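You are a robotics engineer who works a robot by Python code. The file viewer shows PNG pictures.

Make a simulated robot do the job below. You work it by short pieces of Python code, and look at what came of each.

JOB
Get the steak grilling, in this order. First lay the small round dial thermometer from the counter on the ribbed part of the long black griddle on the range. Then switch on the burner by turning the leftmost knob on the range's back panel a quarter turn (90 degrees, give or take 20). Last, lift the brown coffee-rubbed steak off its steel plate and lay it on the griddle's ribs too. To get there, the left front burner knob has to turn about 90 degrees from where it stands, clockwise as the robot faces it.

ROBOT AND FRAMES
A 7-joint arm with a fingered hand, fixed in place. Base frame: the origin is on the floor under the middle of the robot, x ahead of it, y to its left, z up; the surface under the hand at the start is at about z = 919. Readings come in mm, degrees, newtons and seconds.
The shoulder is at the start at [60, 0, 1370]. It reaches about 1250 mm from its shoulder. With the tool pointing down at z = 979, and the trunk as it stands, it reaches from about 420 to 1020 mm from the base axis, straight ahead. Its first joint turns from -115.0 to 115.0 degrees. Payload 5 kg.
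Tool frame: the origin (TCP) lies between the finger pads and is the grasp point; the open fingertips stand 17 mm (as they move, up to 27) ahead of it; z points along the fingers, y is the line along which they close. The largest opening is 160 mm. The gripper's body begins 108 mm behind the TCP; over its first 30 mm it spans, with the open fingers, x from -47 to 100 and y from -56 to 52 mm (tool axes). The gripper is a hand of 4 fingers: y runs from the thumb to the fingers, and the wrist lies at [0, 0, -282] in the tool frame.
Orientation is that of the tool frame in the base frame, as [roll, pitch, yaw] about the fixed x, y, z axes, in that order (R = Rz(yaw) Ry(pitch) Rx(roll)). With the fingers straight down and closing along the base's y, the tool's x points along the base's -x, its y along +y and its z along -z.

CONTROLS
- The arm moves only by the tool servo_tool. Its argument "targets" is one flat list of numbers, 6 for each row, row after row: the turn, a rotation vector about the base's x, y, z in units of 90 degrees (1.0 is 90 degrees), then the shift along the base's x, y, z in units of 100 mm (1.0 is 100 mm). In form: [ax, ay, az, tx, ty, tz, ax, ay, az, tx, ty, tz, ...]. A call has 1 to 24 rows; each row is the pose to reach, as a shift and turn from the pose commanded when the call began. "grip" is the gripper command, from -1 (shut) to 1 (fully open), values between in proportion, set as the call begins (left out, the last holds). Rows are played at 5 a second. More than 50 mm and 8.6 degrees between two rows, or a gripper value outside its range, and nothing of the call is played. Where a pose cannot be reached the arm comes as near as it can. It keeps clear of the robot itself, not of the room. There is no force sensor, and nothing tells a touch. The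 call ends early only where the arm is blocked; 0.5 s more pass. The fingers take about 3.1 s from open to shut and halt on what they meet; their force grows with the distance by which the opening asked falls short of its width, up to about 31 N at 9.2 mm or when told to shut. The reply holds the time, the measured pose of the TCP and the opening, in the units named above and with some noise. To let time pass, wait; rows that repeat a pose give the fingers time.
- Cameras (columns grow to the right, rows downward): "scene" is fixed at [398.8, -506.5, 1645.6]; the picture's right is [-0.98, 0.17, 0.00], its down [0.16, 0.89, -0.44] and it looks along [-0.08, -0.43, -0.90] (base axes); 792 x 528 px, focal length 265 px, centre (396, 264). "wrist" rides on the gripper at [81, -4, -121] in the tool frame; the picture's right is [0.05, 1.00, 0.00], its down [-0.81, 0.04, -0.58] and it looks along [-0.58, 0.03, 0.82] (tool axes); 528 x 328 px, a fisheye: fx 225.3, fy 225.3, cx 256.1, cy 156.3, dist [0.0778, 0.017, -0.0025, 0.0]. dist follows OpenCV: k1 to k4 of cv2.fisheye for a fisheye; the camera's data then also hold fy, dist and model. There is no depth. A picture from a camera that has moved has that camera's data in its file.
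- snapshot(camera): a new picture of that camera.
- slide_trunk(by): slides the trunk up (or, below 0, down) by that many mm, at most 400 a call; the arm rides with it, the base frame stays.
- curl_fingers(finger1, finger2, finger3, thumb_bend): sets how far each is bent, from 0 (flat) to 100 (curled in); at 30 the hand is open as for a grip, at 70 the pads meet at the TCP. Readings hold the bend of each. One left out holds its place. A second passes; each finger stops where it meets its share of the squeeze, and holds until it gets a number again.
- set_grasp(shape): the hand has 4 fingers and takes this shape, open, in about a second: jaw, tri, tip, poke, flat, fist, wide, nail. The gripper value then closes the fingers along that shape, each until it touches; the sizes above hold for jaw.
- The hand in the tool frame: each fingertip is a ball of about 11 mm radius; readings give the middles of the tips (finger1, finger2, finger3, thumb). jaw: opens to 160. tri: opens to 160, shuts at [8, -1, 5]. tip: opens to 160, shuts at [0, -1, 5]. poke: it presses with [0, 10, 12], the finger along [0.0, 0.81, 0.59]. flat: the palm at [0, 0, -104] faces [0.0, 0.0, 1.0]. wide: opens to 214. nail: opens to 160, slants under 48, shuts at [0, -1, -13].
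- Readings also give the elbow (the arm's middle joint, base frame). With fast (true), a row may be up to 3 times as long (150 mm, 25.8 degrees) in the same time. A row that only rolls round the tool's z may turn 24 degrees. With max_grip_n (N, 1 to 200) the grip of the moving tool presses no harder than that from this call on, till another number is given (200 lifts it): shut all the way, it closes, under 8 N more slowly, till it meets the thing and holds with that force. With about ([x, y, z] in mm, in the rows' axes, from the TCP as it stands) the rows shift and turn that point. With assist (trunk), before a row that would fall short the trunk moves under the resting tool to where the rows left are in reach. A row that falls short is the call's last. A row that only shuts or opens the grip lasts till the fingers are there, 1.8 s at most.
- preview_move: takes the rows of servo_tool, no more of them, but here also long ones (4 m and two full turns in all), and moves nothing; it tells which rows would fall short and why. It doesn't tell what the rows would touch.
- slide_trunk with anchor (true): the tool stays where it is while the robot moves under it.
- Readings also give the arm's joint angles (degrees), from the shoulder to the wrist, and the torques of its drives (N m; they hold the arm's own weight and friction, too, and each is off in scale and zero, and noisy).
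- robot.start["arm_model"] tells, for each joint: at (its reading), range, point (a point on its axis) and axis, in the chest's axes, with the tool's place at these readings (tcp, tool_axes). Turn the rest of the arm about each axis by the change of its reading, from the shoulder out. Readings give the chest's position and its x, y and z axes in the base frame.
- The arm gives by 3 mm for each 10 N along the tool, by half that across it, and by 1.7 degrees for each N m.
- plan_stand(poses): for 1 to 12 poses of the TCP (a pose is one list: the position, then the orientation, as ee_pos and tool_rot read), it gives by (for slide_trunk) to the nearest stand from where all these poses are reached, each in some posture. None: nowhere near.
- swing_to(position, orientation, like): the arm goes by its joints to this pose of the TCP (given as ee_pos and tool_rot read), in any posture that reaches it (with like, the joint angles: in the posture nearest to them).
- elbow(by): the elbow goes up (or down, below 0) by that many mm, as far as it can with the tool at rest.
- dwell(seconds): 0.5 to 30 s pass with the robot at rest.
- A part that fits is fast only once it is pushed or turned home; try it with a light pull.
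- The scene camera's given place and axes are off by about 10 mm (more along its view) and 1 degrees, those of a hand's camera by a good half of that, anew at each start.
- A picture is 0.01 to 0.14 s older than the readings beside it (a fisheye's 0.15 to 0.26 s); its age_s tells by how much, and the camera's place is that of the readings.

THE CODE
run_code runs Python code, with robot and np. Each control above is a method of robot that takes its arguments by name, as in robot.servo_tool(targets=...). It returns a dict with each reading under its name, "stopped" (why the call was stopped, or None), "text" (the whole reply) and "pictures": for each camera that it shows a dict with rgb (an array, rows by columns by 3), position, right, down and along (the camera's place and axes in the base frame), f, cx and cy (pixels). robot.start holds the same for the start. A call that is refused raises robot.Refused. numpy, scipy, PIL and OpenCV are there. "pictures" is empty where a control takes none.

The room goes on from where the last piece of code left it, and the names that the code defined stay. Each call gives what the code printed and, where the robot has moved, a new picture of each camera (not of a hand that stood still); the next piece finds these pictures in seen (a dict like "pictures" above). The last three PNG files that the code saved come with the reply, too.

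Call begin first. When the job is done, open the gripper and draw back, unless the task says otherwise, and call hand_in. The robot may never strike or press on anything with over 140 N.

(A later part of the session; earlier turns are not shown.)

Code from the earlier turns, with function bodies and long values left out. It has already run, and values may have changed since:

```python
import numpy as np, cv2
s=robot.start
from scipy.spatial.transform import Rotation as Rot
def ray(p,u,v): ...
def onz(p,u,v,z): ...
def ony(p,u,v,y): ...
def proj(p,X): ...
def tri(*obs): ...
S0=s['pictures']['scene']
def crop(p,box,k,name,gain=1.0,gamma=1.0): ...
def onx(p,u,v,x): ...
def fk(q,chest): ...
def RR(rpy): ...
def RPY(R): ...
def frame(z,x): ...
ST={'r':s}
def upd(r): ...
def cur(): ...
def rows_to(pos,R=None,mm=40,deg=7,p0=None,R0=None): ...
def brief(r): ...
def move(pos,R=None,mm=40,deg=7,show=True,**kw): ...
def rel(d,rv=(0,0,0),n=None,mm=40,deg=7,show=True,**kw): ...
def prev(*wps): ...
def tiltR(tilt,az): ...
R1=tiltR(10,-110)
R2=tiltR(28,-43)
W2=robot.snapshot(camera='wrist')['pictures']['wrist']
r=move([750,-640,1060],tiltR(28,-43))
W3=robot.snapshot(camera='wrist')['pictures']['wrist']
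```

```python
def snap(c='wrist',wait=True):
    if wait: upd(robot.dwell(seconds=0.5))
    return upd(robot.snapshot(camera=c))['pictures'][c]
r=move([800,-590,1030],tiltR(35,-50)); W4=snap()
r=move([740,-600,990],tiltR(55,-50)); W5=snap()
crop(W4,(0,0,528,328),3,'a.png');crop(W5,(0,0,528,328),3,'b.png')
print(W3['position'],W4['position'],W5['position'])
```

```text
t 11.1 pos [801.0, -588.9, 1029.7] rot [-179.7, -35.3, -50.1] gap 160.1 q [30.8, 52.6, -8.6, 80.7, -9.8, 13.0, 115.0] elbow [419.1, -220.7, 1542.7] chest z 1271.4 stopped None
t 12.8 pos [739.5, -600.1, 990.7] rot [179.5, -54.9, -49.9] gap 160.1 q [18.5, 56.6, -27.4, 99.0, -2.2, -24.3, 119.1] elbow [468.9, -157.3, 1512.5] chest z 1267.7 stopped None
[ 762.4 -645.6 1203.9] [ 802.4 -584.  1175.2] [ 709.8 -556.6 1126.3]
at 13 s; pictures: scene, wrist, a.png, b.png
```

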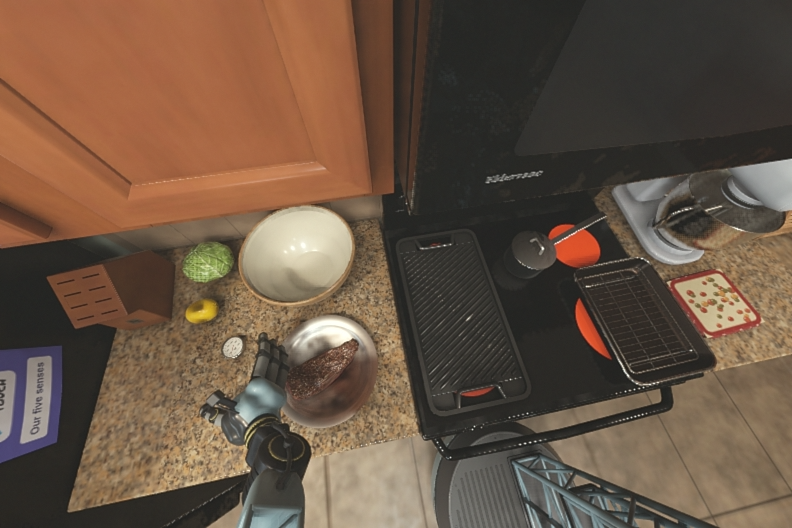

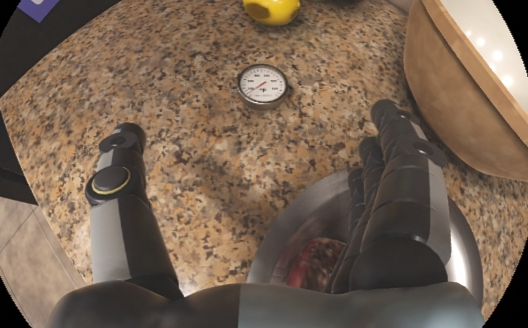

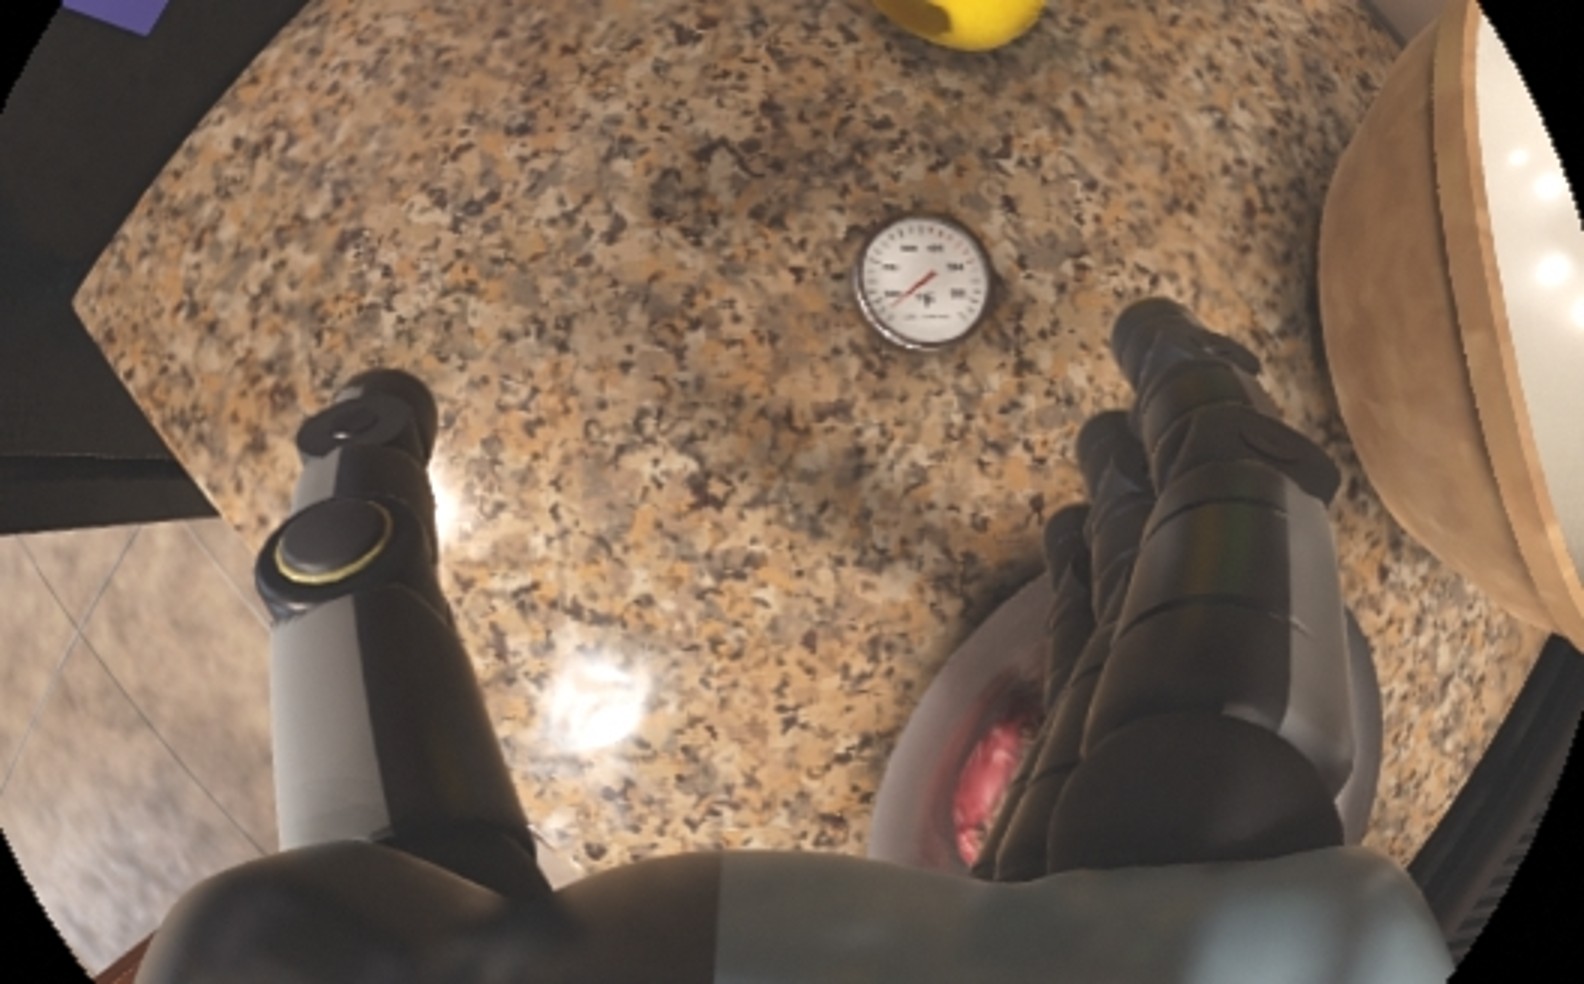

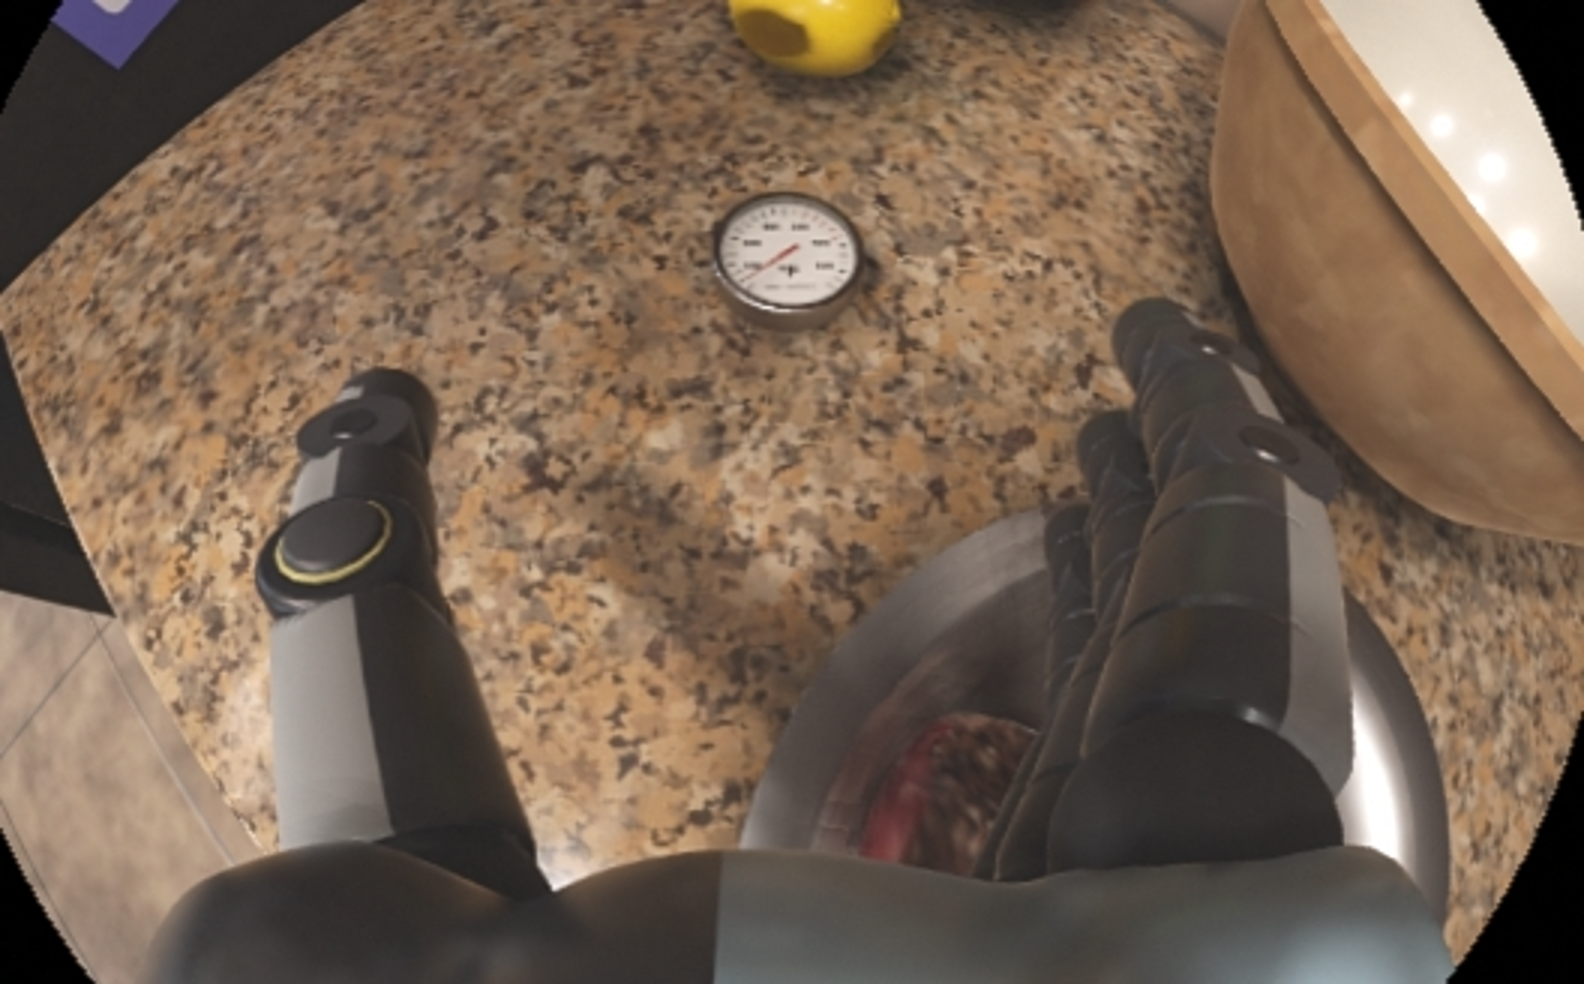

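```python
from scipy.optimize import least_squares
def projN(p,X):
    X=np.array(X,float)-p['position']
    x,y,z=X@p['right'],X@p['down'],X@p['along']
    if p.get('model')=='fisheye':
        r=np.hypot(x,y)+1e-9; th=np.arctan2(r,z); k=p['dist']
        rd=th*(1+k[0]*th**2+k[1]*th**4+k[2]*th**6+k[3]*th**8)
        return np.stack([p['cx']+p['f']*rd*x/r,p['cy']+p['fy']*rd*y/r],-1)
    return np.stack([p['cx']+p['f']*x/z,p['cy']+p['f']*y/z],-1)
def ortho(p,z,x0,x1,y0,y1,res=1.0):
    # picture right = -x, down = +y
    xs=np.arange(x1,x0,-res);ys=np.arange(y0,y1,res)
    X,Y=np.meshgrid(xs,ys);P=np.stack([X,Y,np.full_like(X,z)],-1)
    uv=projN(p,P).astype(np.float32)
    return cv2.remap(p['rgb'],uv[...,0],uv[...,1],cv2.INTER_CUBIC),uv
hm=np.ones((328,528),np.uint8)*255
cv2.fillPoly(hm,[np.array([[0,328],[40,290],[85,275],[80,180],[95,135],[115,118],[150,120],[155,200],[190,280],[320,278],[345,165],[365,95],[400,95],[452,150],[460,280],[528,328]])],0)
views=[W2,W3,W4,W5]
sift=cv2.SIFT_create(contrastThreshold=0.02)
F=[]
for p in views:
    im,uv=ortho(p,915,360,1100,-900,-410,1.0)
    m=cv2.remap(hm,uv[...,0],uv[...,1],cv2.INTER_NEAREST)
    g=cv2.cvtColor(im,cv2.COLOR_RGB2GRAY)
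    kp,de=sift.detectAndCompute(g,cv2.erode(m,np.ones((9,9),np.uint8)))
    pts=np.array([k.pt for k in kp]); P=np.c_[1100-pts[:,0],-900+pts[:,1],np.full(len(pts),915)]
    F.append((P,projN(p,P),de))
M=[]
for i in range(4):
    for j in range(i+1,4):
        ms=cv2.BFMatcher().knnMatch(F[i][2],F[j][2],k=2)
        c=0
        for a,b in ms:
            Pi=F[i][0][a.queryIdx];Pj=F[j][0][a.trainIdx]
            if a.distance<0.75*b.distance and np.linalg.norm(Pi-Pj)<20 and np.hypot(Pi[0]-566,Pi[1]+592)>150 and np.hypot(Pi[0]-800,Pi[1]+688)>45:
                M.append((i,j,F[i][1][a.queryIdx],F[j][1][a.trainIdx]));c+=1
        print(i,j,c)
def corr(p,x):
    q=dict(p);C=np.array([p['right'],p['down'],p['along']]).T
    C2=C@Rot.from_rotvec(x[:3],degrees=True).as_matrix()
    q['position']=p['position']+C@x[3:6];q['right'],q['down'],q['along']=C2.T
    return q
def res(x):
    vs=[corr(p,x) for p in views];o=[]
    for i,j,a,b in M[::2]:
        o+=list((onz(vs[i],*a,x[6])-onz(vs[j],*b,x[6]))[:2]*0.3)
    return np.r_[o,x[:3]/0.6,x[3:6]/4]
x0=np.r_[np.zeros(6),915]
print(np.sqrt(np.mean(res(x0)**2))/.3)
sol=least_squares(res,x0,loss='soft_l1');print(np.round(sol.x,2).tolist(),np.sqrt(np.mean(res(sol.x)**2))/.3, np.median(abs(res(sol.x)))/.3)
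for xx in (np.zeros(6),sol.x):
    print(tri((corr(W3,xx),762/3-.33,262/3-.33),(corr(W4,xx),923/3-.33,281/3-.33),(corr(W5,xx),788/3-.33,250/3-.33)))
```

```text
0 1 384
0 2 400
0 3 519
1 2 1351
1 3 1306
2 3 1412
1.8607456942877618
[0.24, -0.1, 0.26, 2.09, -0.57, -1.61, 914.12] 1.367762658048808 0.8888986804637397
(array([ 801.9, -682.2,  926.1]), [0.8, 1.6, 1.3])
(array([ 801.7, -684.9,  927.2]), [0.4, 1.5, 1.3])
at 13 s; pictures: none, as the robot has not moved
```

```python
CAL=sol.x.copy()
r=move([770,-650,1020],tiltR(26,-43))
r=upd(robot.set_grasp(shape='tip'));print(r['fingertips'],r['finger_gap'],r['bend'])
for g in(0.1,-0.1,-0.33,0.0):
    r=rel([0,0,0],n=4,grip=g,show=False);r=upd(robot.dwell(seconds=0.7));print(g,r['fingertips'],r['finger_gap'],r['bend'])
W6=snap();crop(W6,(0,0,528,328),3,'a.png')
crop(W5,(225,50,300,120),12,'b.png')
```

```text
t 15.0 pos [768.3, -651.7, 1022.2] rot [179.9, -26.4, -43.1] gap 160.1 q [50.6, 57.1, 14.7, 69.8, -23.6, 29.2, 105.8] elbow [346.2, -337.7, 1507.5] chest z 1268.1 stopped None
[[30.3, 123.2, -14.1], [-0.1, 90.0, 5.1], [-30.3, 122.7, -14.2], [0.6, -93.0, 3.4]] 160.1 [3.0, 30.0, 3.0, 28.0]
0.1 [[30.6, 122.5, -13.2], [0.1, 54.4, 6.4], [-30.3, 121.6, -13.5], [-0.1, -57.3, 3.6]] 87.7 [2.0, 48.0, 2.0, 48.0]
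-0.1 [[29.8, 123.8, -14.9], [0.2, 45.6, 5.5], [-30.0, 125.7, -14.7], [-0.2, -48.9, 4.5]] 72.3 [1.0, 52.0, 1.0, 52.0]
-0.33 [[29.8, 123.8, -14.9], [0.6, 37.1, 6.4], [-30.0, 125.7, -14.7], [-1.3, -40.6, 3.7]] 54.2 [2.0, 57.0, 2.0, 56.0]
0.0 [[29.8, 123.8, -14.9], [0.0, 50.5, 6.3], [-30.0, 125.7, -14.7], [0.0, -51.9, 3.6]] 79.4 [2.0, 50.0, 2.0, 50.0]
at 28 s; pictures: scene, wrist, a.png, b.png
```

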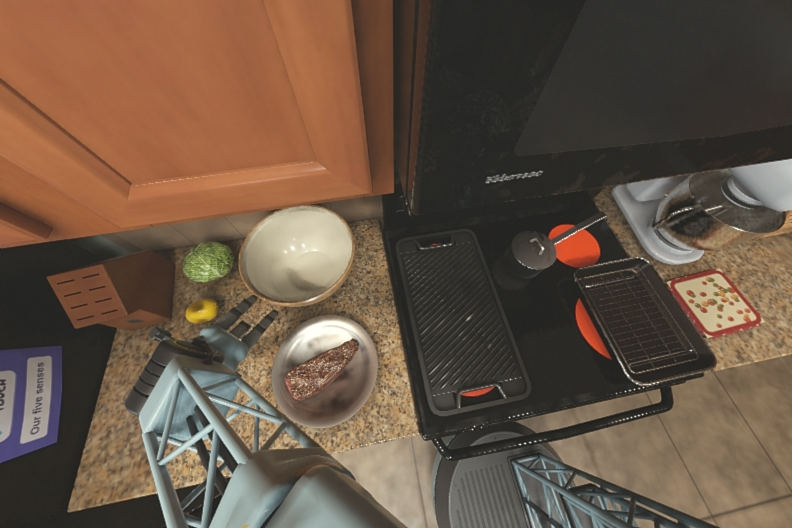

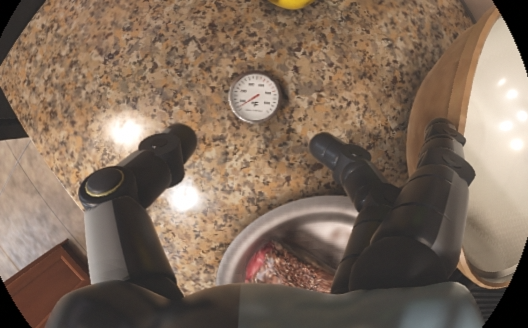

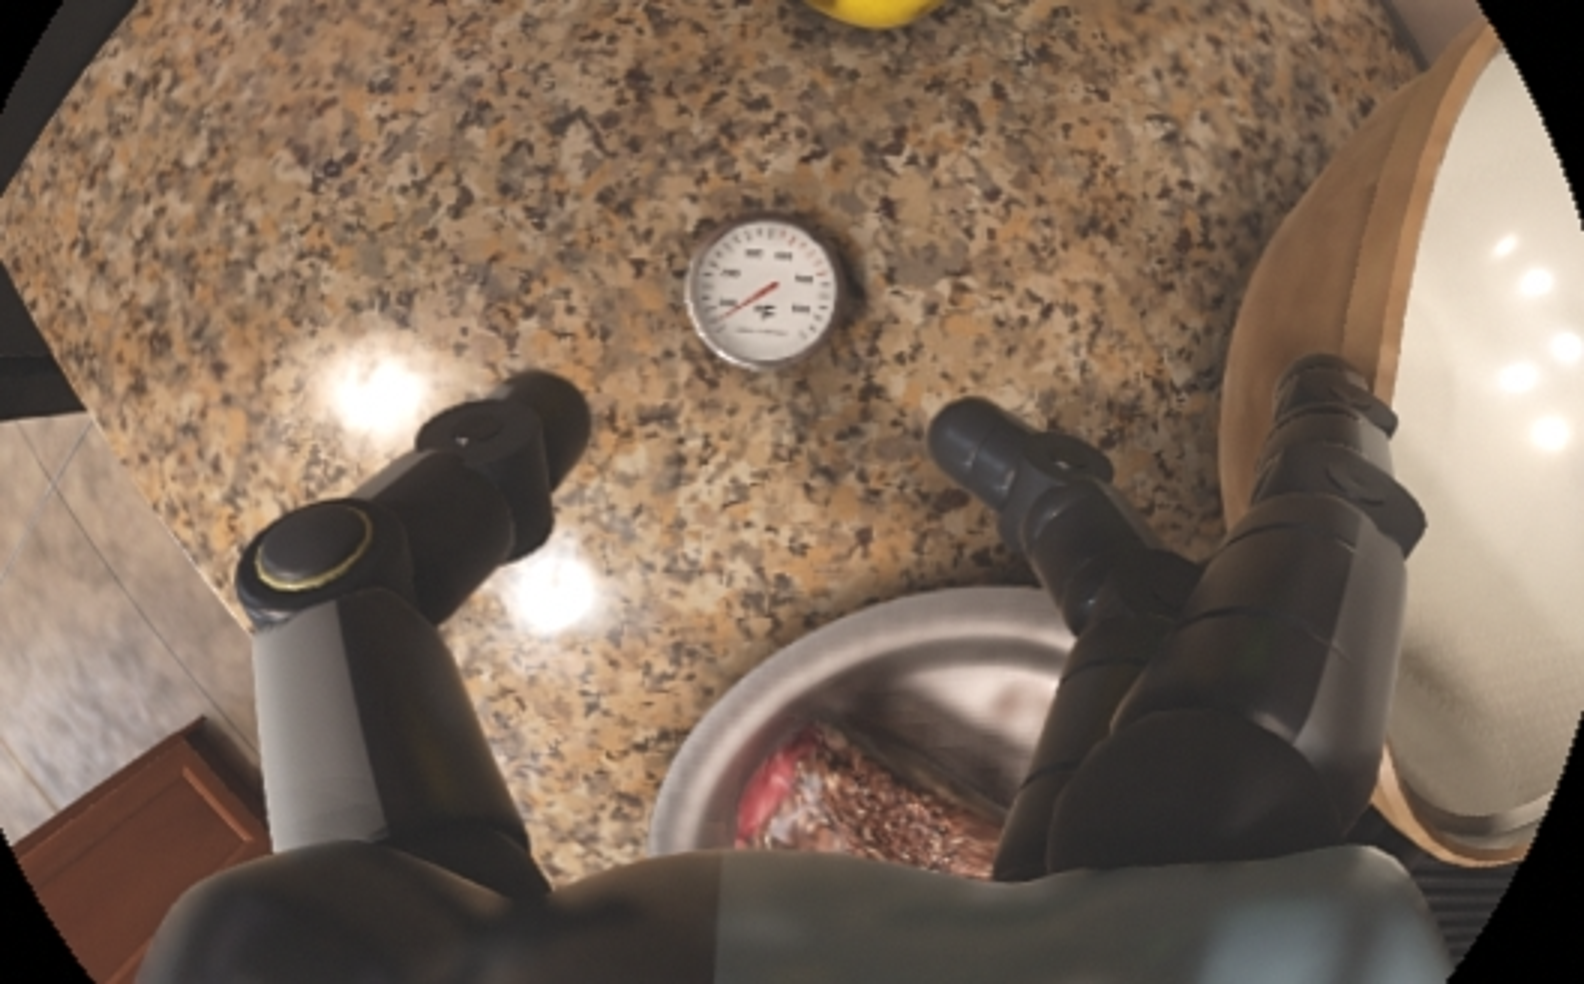

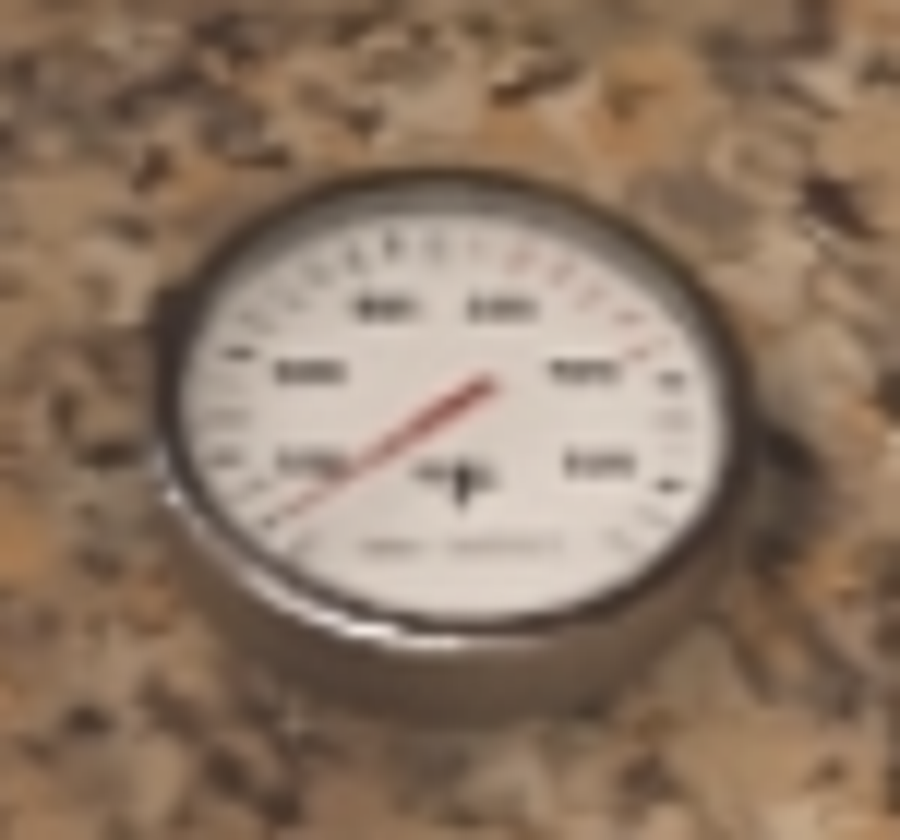

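```python
def C(p): return corr(p,CAL) if p.get('model')=='fisheye' else p
def fitcirc(obs,x0):
    def f(x):
        return [np.hypot(*(onz(C(p),u,v,x[2])[:2]-x[:2]))-x[3] for p,u,v in obs]
    so=least_squares(f,x0);return so.x,so.fun
k3=lambda p,L:[(p,u/3-.33,v/3-.33) for u,v in L]
k2=lambda p,L:[(p,u/2-.25,v/2-.25) for u,v in L]
print(fitcirc(k2(S0,[(481,520),(706,490),(610,412),(580,606),(510,578),(670,572),(525,440)])+k3(W6,[(1394,420),(1422,200),(1462,90),(1400,750),(1480,845)])+k3(W3,[(1285,350),(1305,170),(1360,50),(1440,752),(1540,712)])+k3(W5,[(1350,60),(1450,240),(1560,380)]),[600,-860,1050,150]))
print(fitcirc(k3(W2,[(516,370),(780,95),(1047,350),(780,626),(590,170),(965,170),(590,545),(970,540)])+k3(W3,[(650,800),(700,650),(800,565),(950,522)])+k3(W5,[(742,840),(810,680),(920,560),(1448,820),(1400,650)])+k2(S0,[(544,750),(756,725),(660,629),(640,856)]),[566,-592,935,130]))
print(tri((C(W3),762/3-.33,262/3-.33),(C(W4),923/3-.33,281/3-.33),(C(W5),788/3-.33,250/3-.33),(C(W6),764/3-.33,292/3-.33)))
print(fitcirc(k3(W3,[(695,262),(830,262),(762,196),(762,330)])+k3(W6,[(685,293),(842,293),(764,215),(764,369)])+k3(W4,[(855,281),(993,281),(923,214),(923,348)])+[(W5,225+u/12-.46,50+v/12-.46) for u,v in[(150,400),(755,420),(440,168),(450,648)]],[802,-684,930,27]))
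# predicted fingertip pixels
p0,R0=cur()
for t in ST['r']['fingertips']: print(proj(C(W6),p0+R0@np.array(t))*3+1, proj(W6,p0+R0@np.array(t))*3+1)
```

```text
(array([ 586.5, -877.7, 1043.8,  142.4]), array([ 6.6, -5.2, -1.7,  0.8, -1. ,  0.1,  7. , -6.6, -2.3, -1.7, -4. ,
        2.5, -3. , -2.2, -2.3,  2.6, -2. , -6.8,  9.9,  9.4]))
(array([ 567.5, -593.3,  933.6,  131.8]), array([ 1.5, -0.4, -1.7, -0.1,  3.1, -1.9,  1.4, -4.3,  1.9,  0.1, -1.1,
       -1.5, -0.1, -0.1,  0.1, -0.2,  1.5, -3.9,  3.9,  4.1, -2.4]))
(array([ 801.9, -685.8,  925.8]), [0.8, 1.6, 1.2, 1.0])
(array([ 801.6, -685.6,  928.1,   27.6]), array([ 0.1, -0.1, -0.6,  1.3, -0.6,  0.7,  0.5, -1.1,  1.1, -1.5, -1.2,
       -0.2, -0.4,  1. ,  1.1, -0.2]))
[1333.9  409.1] [1344.8  406.6]
[976.  453.5] [985.6 449.1]
[1231.3  605.2] [1239.3  603.2]
[529.9 442.8] [535. 436.]
at 28 s; pictures: none, as the robot has not moved
```

```python
Rg=tiltR(26,-43); ty=Rg[:,1]
G=np.array([800.0,-684.0,930.5])
prev((G-ty*45+[-20,20,90],Rg),(G-ty*45+[0,0,35],Rg),(G+[0,0,35],Rg),(G+[0,0,-3],Rg))
r=move(G-ty*45+[-20,20,90],Rg,mm=20)
r=move(G-ty*45+[0,0,35],Rg,mm=20)
r=move(G+[0,0,30],Rg,mm=15)
W7=snap();brief(ST['r']);crop(W7,(0,0,528,328),3,'a.png')
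```

```text
every row is in reach
fingertips at the last pose, as now bent (base frame): [[730.0, -788.0, 953.0], [768.0, -721.0, 921.0], [691.0, -751.0, 927.0], [837.0, -645.0, 923.0]]
t 28.6 pos [810.4, -629.4, 1018.9] rot [-179.7, -25.6, -43.2] gap 79.4 q [46.5, 59.4, 13.6, 64.7, -22.5, 32.4, 107.5] elbow [378.5, -321.9, 1487.0] chest z 1268.1 stopped None
t 29.9 pos [832.4, -650.2, 966.2] rot [179.9, -25.7, -43.1] gap 79.4 q [45.3, 67.0, 12.7, 56.0, -22.0, 33.2, 106.0] elbow [400.8, -336.5, 1426.1] chest z 1268.1 stopped None
t 31.1 pos [799.3, -683.7, 961.1] rot [-179.9, -26.2, -42.6] gap 79.4 q [49.6, 67.1, 14.8, 57.2, -22.5, 31.6, 102.3] elbow [378.8, -355.4, 1428.5] chest z 1269.7 stopped None
t 31.6 pos [797.6, -684.2, 959.6] rot [-179.9, -26.2, -42.6] gap 79.4 q [49.6, 67.0, 14.8, 57.3, -22.5, 31.6, 102.3] elbow [377.5, -356.5, 1423.9] chest z 1269.7 stopped None
at 32 s; pictures: scene, wrist, a.png
```

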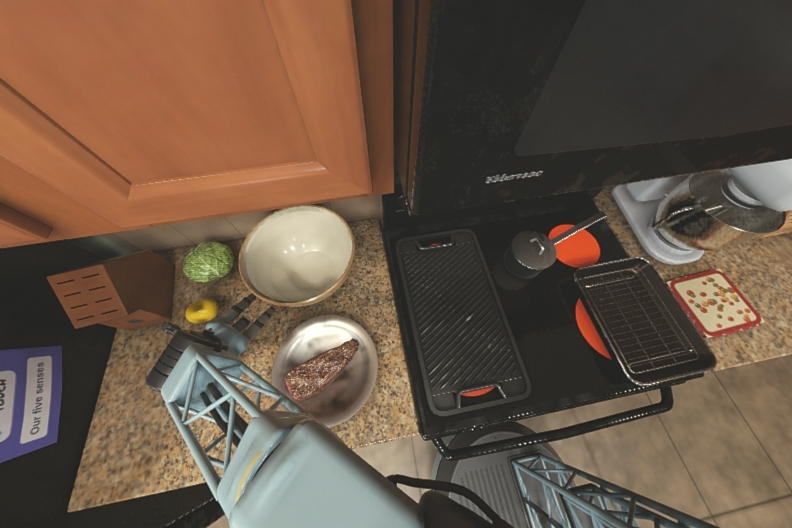

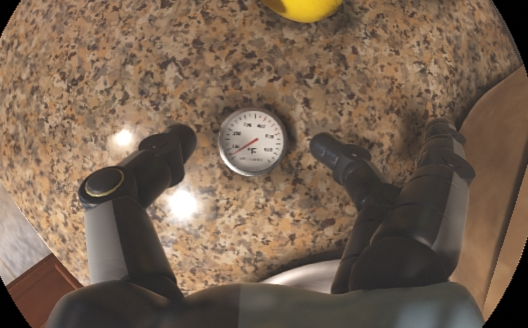

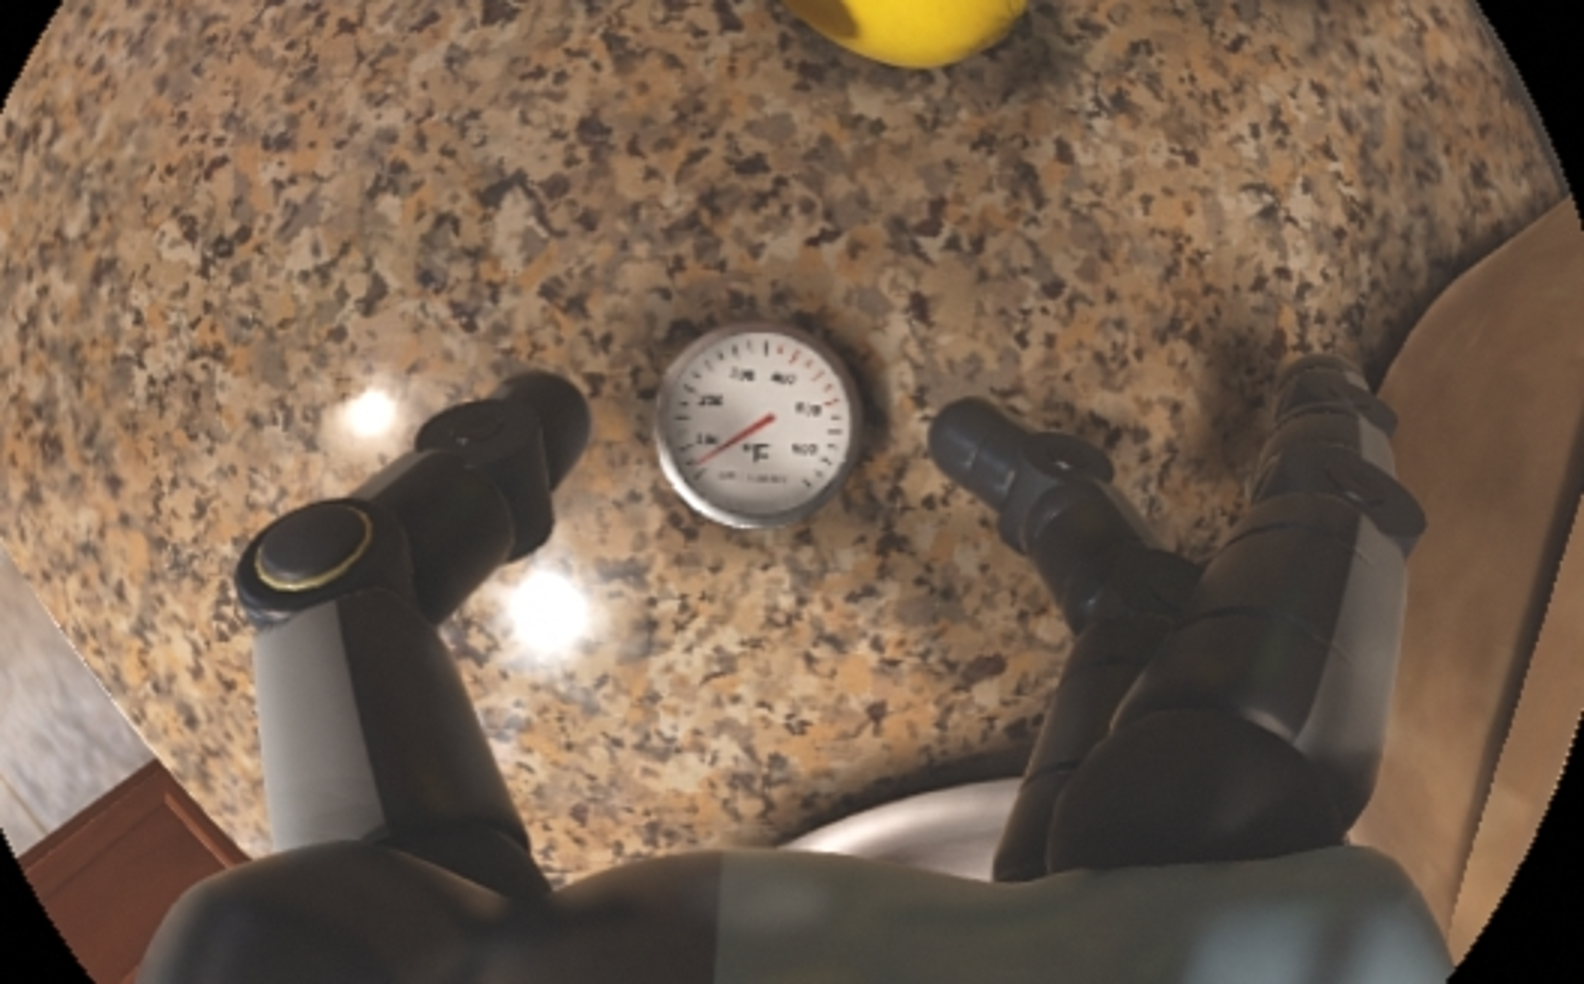

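```python
print(onz(C(W7),758/3-.33,424/3-.33,927))
def jac_force(r,r0):
    # least-squares force at the TCP from change of joint torques
    q=np.array(r['joint angles']);J=[]
    for i in range(7):
        dq=np.zeros(7);dq[i]=0.1
        J.append((fk(q+dq,[0,0,0])[0]-fk(q,[0,0,0])[0])/np.radians(0.1)/1000)
    J=np.array(J);dt=np.array(r['joint torques'])-np.array(r0['joint torques'])
    return -np.linalg.lstsq(J,dt,rcond=None)[0]
r=move(G+[1,0,10],Rg,mm=10)
r0=upd(robot.dwell(seconds=0.5));print(r0['ee_pos'],r0['joint torques'])
for i in range(5):
    rel([0,0,-2],show=False);r=upd(robot.dwell(seconds=0.5))
    print(r['ee_pos'],r['joint torques'],r['fingertips'][1],r['fingertips'][3],jac_force(r,r0))
W8=snap(wait=False);crop(W8,(130,70,400,230),6,'a.png')
```

```text
[ 803.2 -686.9  927. ]
t 32.4 pos [803.4, -683.6, 941.3] rot [-179.9, -26.1, -43.1] gap 79.4 q [48.8, 68.7, 13.9, 56.1, -22.3, 30.9, 103.1] elbow [382.4, -355.6, 1412.1] chest z 1269.7 stopped None
[803.1, -684.1, 940.8] [0.14, -55.46, 4.2, -15.3, -0.28, -0.98, -0.02]
[803.4, -683.6, 938.2] [0.49, -55.22, 4.07, -15.51, -0.24, -0.93, -0.05] [0.0, 50.5, 6.3] [0.0, -51.9, 3.6] [-0.2  0.6  0.4]
[802.1, -685.0, 936.8] [0.26, -55.41, 4.46, -15.49, -0.25, -0.88, -0.07] [0.0, 50.5, 6.3] [0.0, -51.9, 3.6] [-0.2  0.2  0.1]
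[802.7, -683.5, 935.8] [-0.15, -55.16, 4.15, -15.62, -0.17, -0.91, -0.03] [0.0, 50.5, 6.3] [0.0, -51.9, 3.6] [-0.8  0.5  0.6]
[801.4, -683.8, 934.1] [0.18, -54.43, 4.14, -15.42, -0.18, -0.84, -0.06] [0.0, 50.5, 6.3] [0.0, -51.9, 3.6] [-0.9  0.9  1.4]
[802.7, -684.7, 934.6] [-0.4, -50.48, 3.59, -13.26, -0.02, -0.43, 0.07] [0.1, 50.3, 7.3] [0.0, -51.9, 3.6] [-1.1  0.6  5.3]
at 38 s; pictures: scene, wrist, a.png
```

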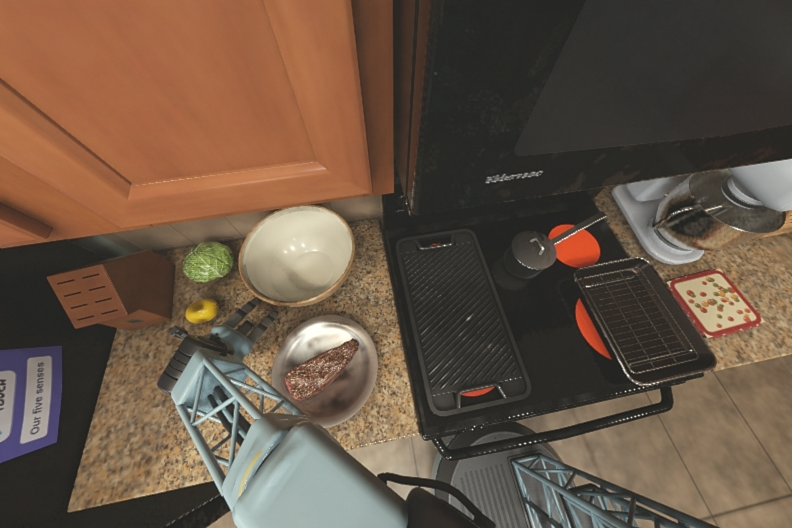

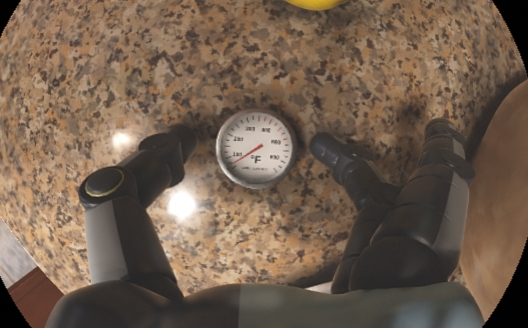

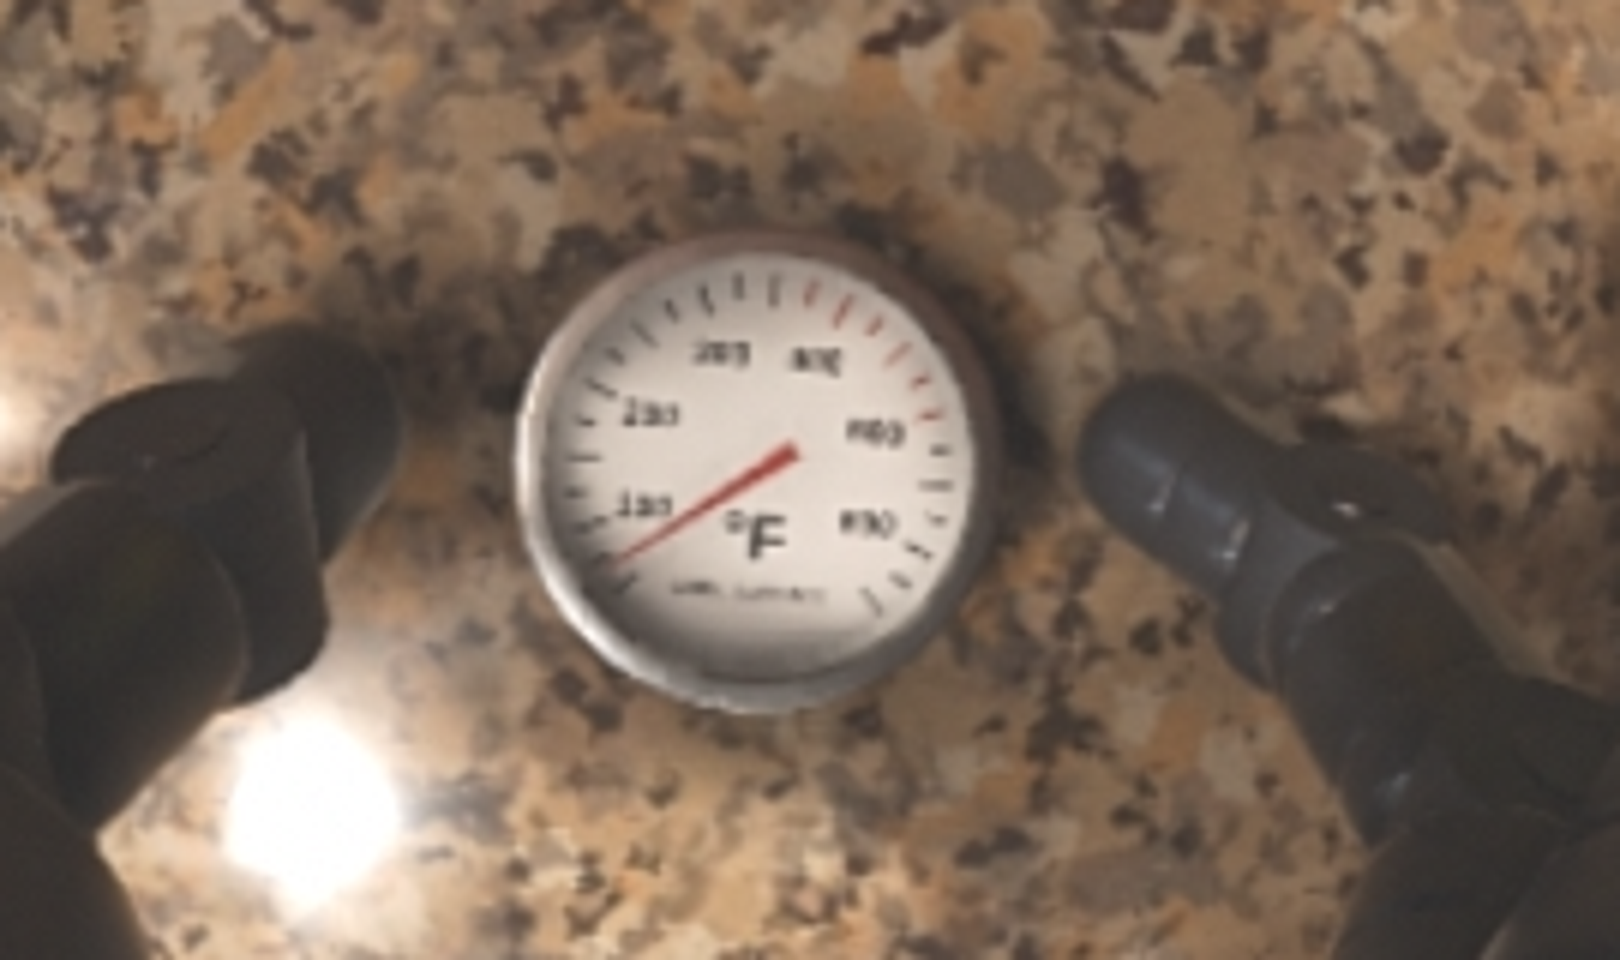

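```python
rel([0,0,1.5],show=False)
rel([-1.5,1.4,0],show=False);r=upd(robot.dwell(seconds=0.5));print(r['ee_pos'],jac_force(r,r0))
r=rel([0,0,0],n=8,grip=-1,max_grip_n=9)
r=upd(robot.dwell(seconds=1));print(r['ee_pos'],r['finger_gap'],r['fingertips'],jac_force(r,r0))
W9=snap(wait=False);crop(W9,(130,70,400,230),6,'a.png')
```

```text
[800.4, -682.0, 933.3] [ 0.3 -0.1  1.7]
t 42.0 pos [799.6, -681.4, 933.3] rot [-179.8, -26.3, -43.1] gap 51.8 q [48.8, 68.9, 13.6, 56.7, -22.1, 30.0, 103.1] elbow [382.8, -354.8, 1411.5] chest z 1269.7 stopped None
[799.7, -683.3, 934.3] 51.8 [[28.9, 94.6, 3.8], [1.2, 36.1, 6.4], [-29.9, 103.9, -0.4], [-1.0, -40.0, 3.8]] [-2.5  0.1  4.8]
at 43 s; pictures: scene, wrist, a.png
```

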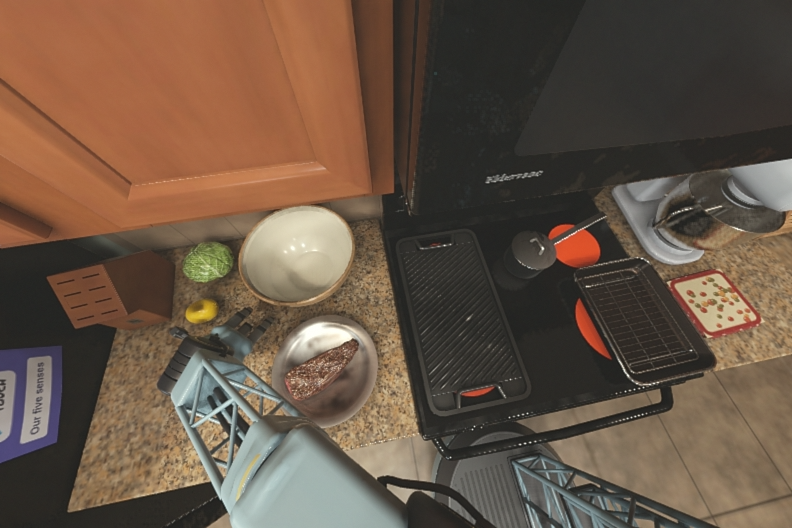

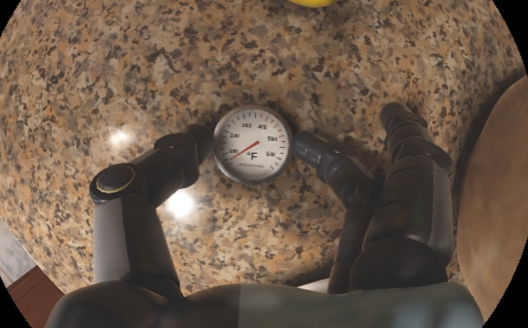

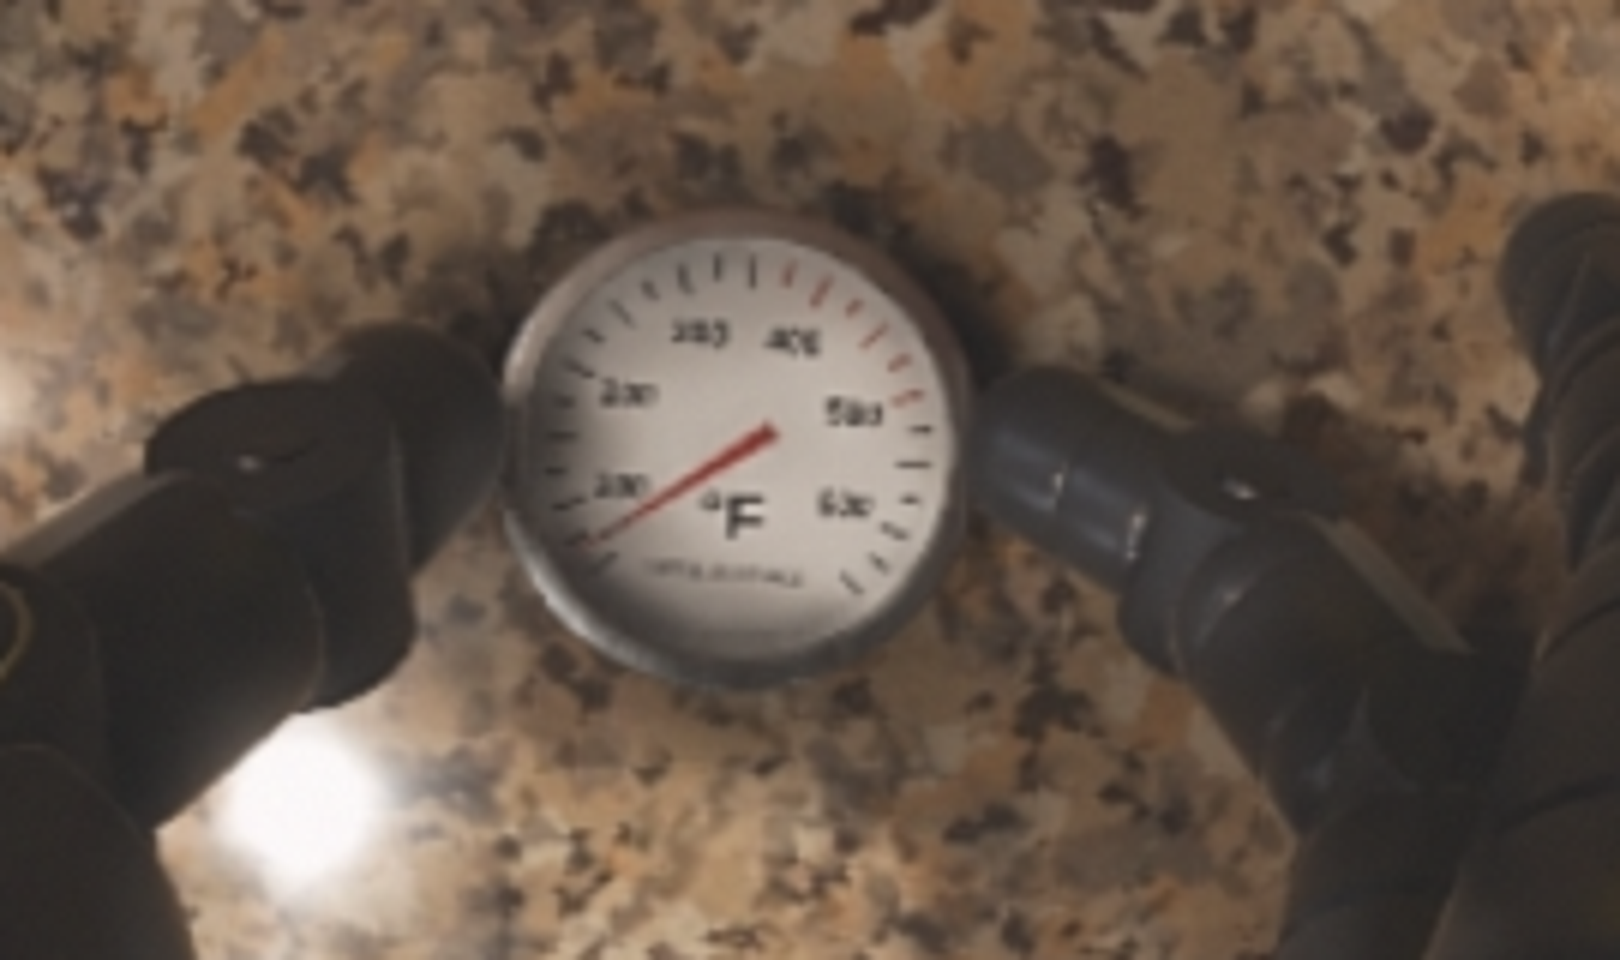

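```python
r=rel([0,0,25],n=6)
W10=snap();r=ST['r'];print(r['finger_gap'],r['fingertips'],r['bend']);crop(W10,(130,70,400,230),6,'a.png')
```

```text
t 44.7 pos [800.3, -682.2, 958.3] rot [179.9, -26.2, -42.9] gap 51.9 q [49.3, 67.0, 14.5, 57.3, -23.1, 31.5, 103.6] elbow [380.2, -354.4, 1423.7] chest z 1267.5 stopped None
51.9 [[28.9, 94.6, 3.8], [1.2, 36.1, 6.4], [-29.1, 94.7, 3.7], [-1.0, -40.0, 3.8]] [27.0, 57.0, 27.0, 57.0]
at 45 s; pictures: scene, wrist, a.png
```

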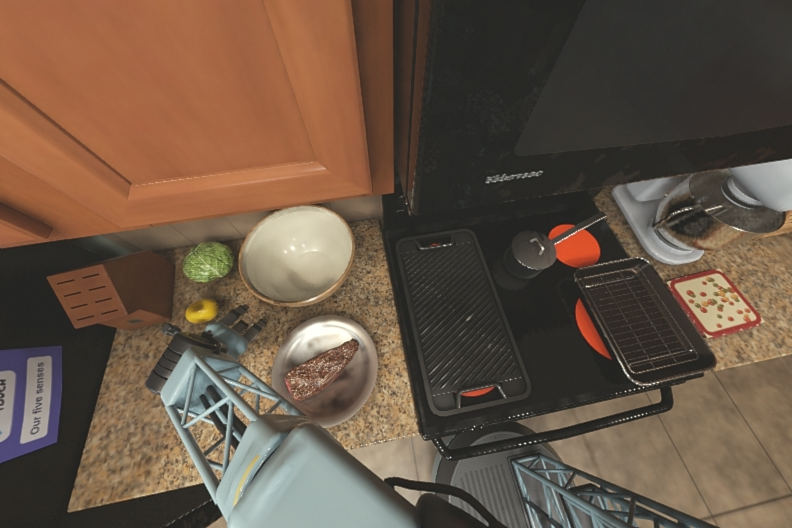

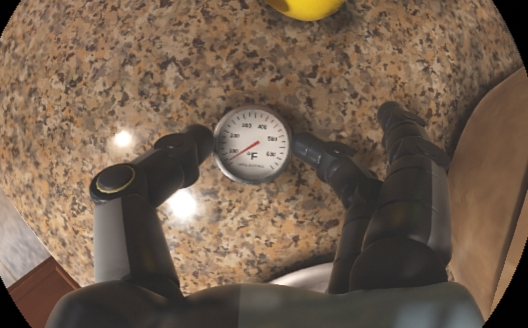

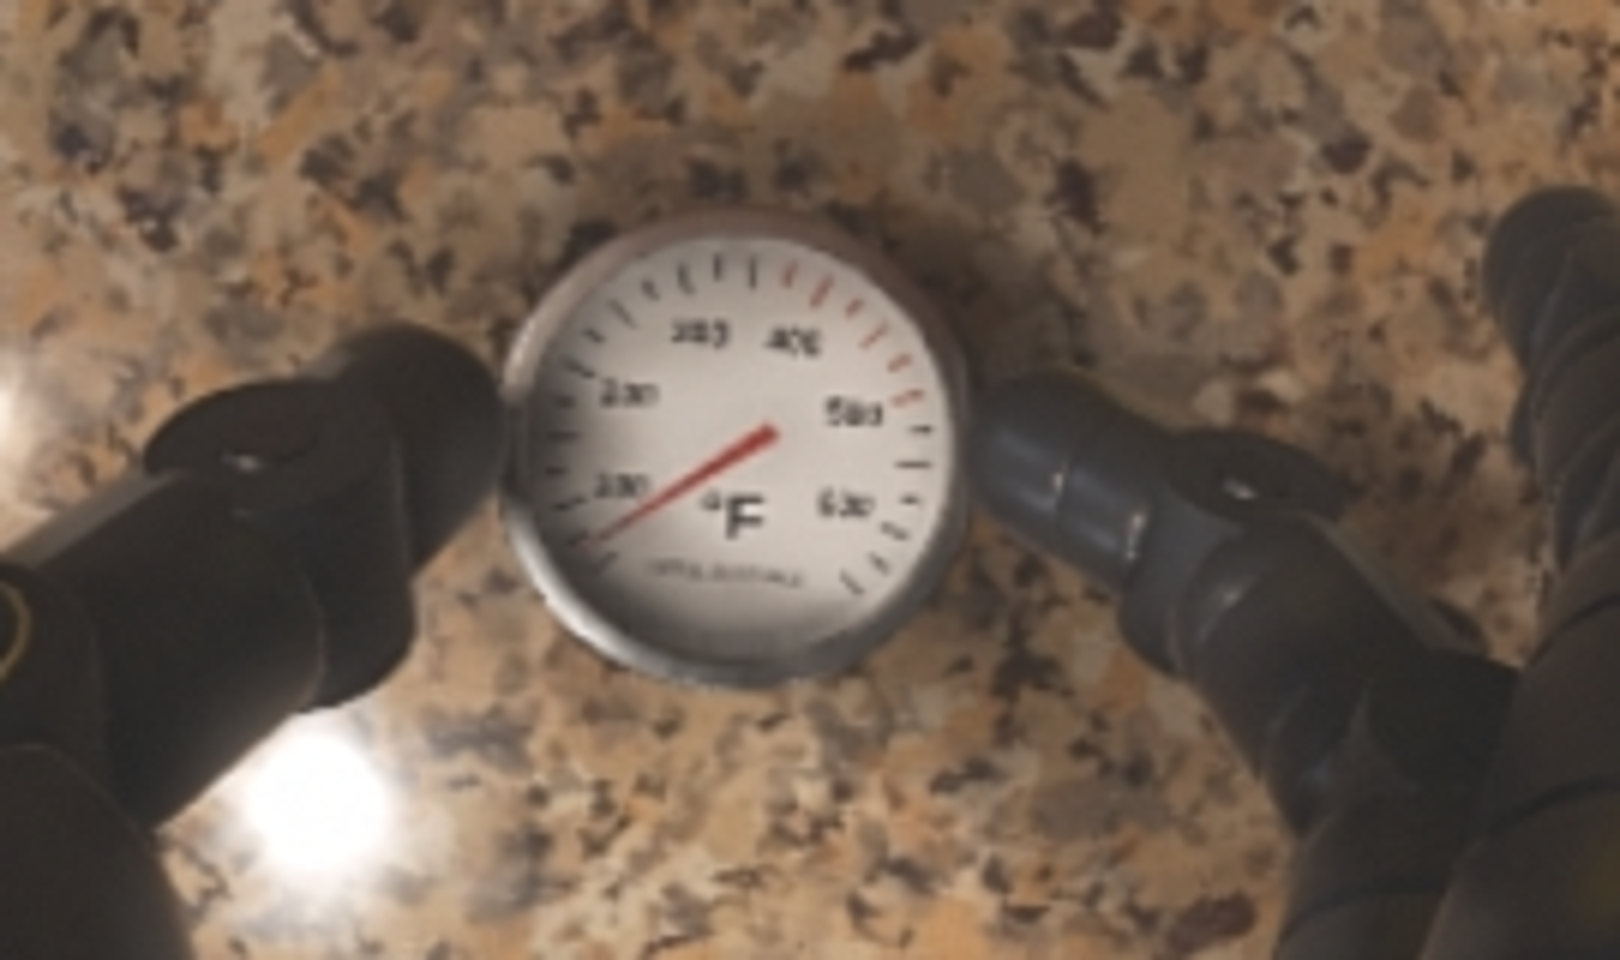

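```python
Rp=tiltR(26,-80)
prev(([810,-630,1000],Rg),([700,-540,1050],tiltR(26,-50)),([450,-560,1050],tiltR(26,-65)),([205,-620,1040],Rp),([200,-760,1020],Rp),([200,-760,945],Rp))
move([810,-630,1000],Rg,mm=20)
move([700,-540,1050],tiltR(26,-50),mm=25)
move([450,-560,1050],tiltR(26,-65),mm=25)
move([205,-620,1040],Rp,mm=25)
W11=snap()
move([200,-750,1020],Rp,mm=25)
W12=snap()
crop(W11,(0,0,528,328),3,'a.png',1.6,0.9);crop(W12,(0,0,528,328),3,'b.png',1.6,0.9)
```

```text
every row is in reach
fingertips at the last pose, as now bent (base frame): [[112.0, -805.0, 954.0], [165.0, -770.0, 938.0], [103.0, -752.0, 928.0], [240.0, -755.0, 941.0]]
t 46.5 pos [810.3, -631.1, 999.8] rot [-180.0, -25.8, -43.1] gap 51.9 q [46.0, 60.6, 12.5, 64.7, -22.1, 30.9, 107.4] elbow [382.8, -321.6, 1476.7] chest z 1267.5 stopped None
t 48.4 pos [700.3, -539.5, 1050.1] rot [179.9, -26.3, -49.8] gap 51.9 q [40.5, 42.3, 2.9, 94.7, -22.5, 18.5, 120.9] elbow [340.6, -239.2, 1609.5] chest z 1270.6 stopped None
t 51.1 pos [449.8, -560.9, 1050.4] rot [179.9, -26.0, -65.2] gap 51.9 q [47.0, 30.6, -7.3, 119.0, -19.7, 5.5, 121.9] elbow [253.2, -217.3, 1676.4] chest z 1271.1 stopped None
t 53.7 pos [203.3, -619.5, 1039.6] rot [-179.8, -25.9, -79.8] gap 51.9 q [73.1, 28.3, -3.6, 126.0, -18.0, -0.2, 112.0] elbow [137.4, -264.5, 1692.0] chest z 1271.1 stopped None
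t 56.0 pos [200.9, -749.1, 1018.9] rot [179.8, -26.0, -80.3] gap 51.9 q [81.3, 39.0, 2.8, 107.4, -16.6, 7.9, 106.7] elbow [117.7, -340.8, 1629.2] chest z 1271.1 stopped None
at 56 s; pictures: scene, wrist, a.png, b.png
```

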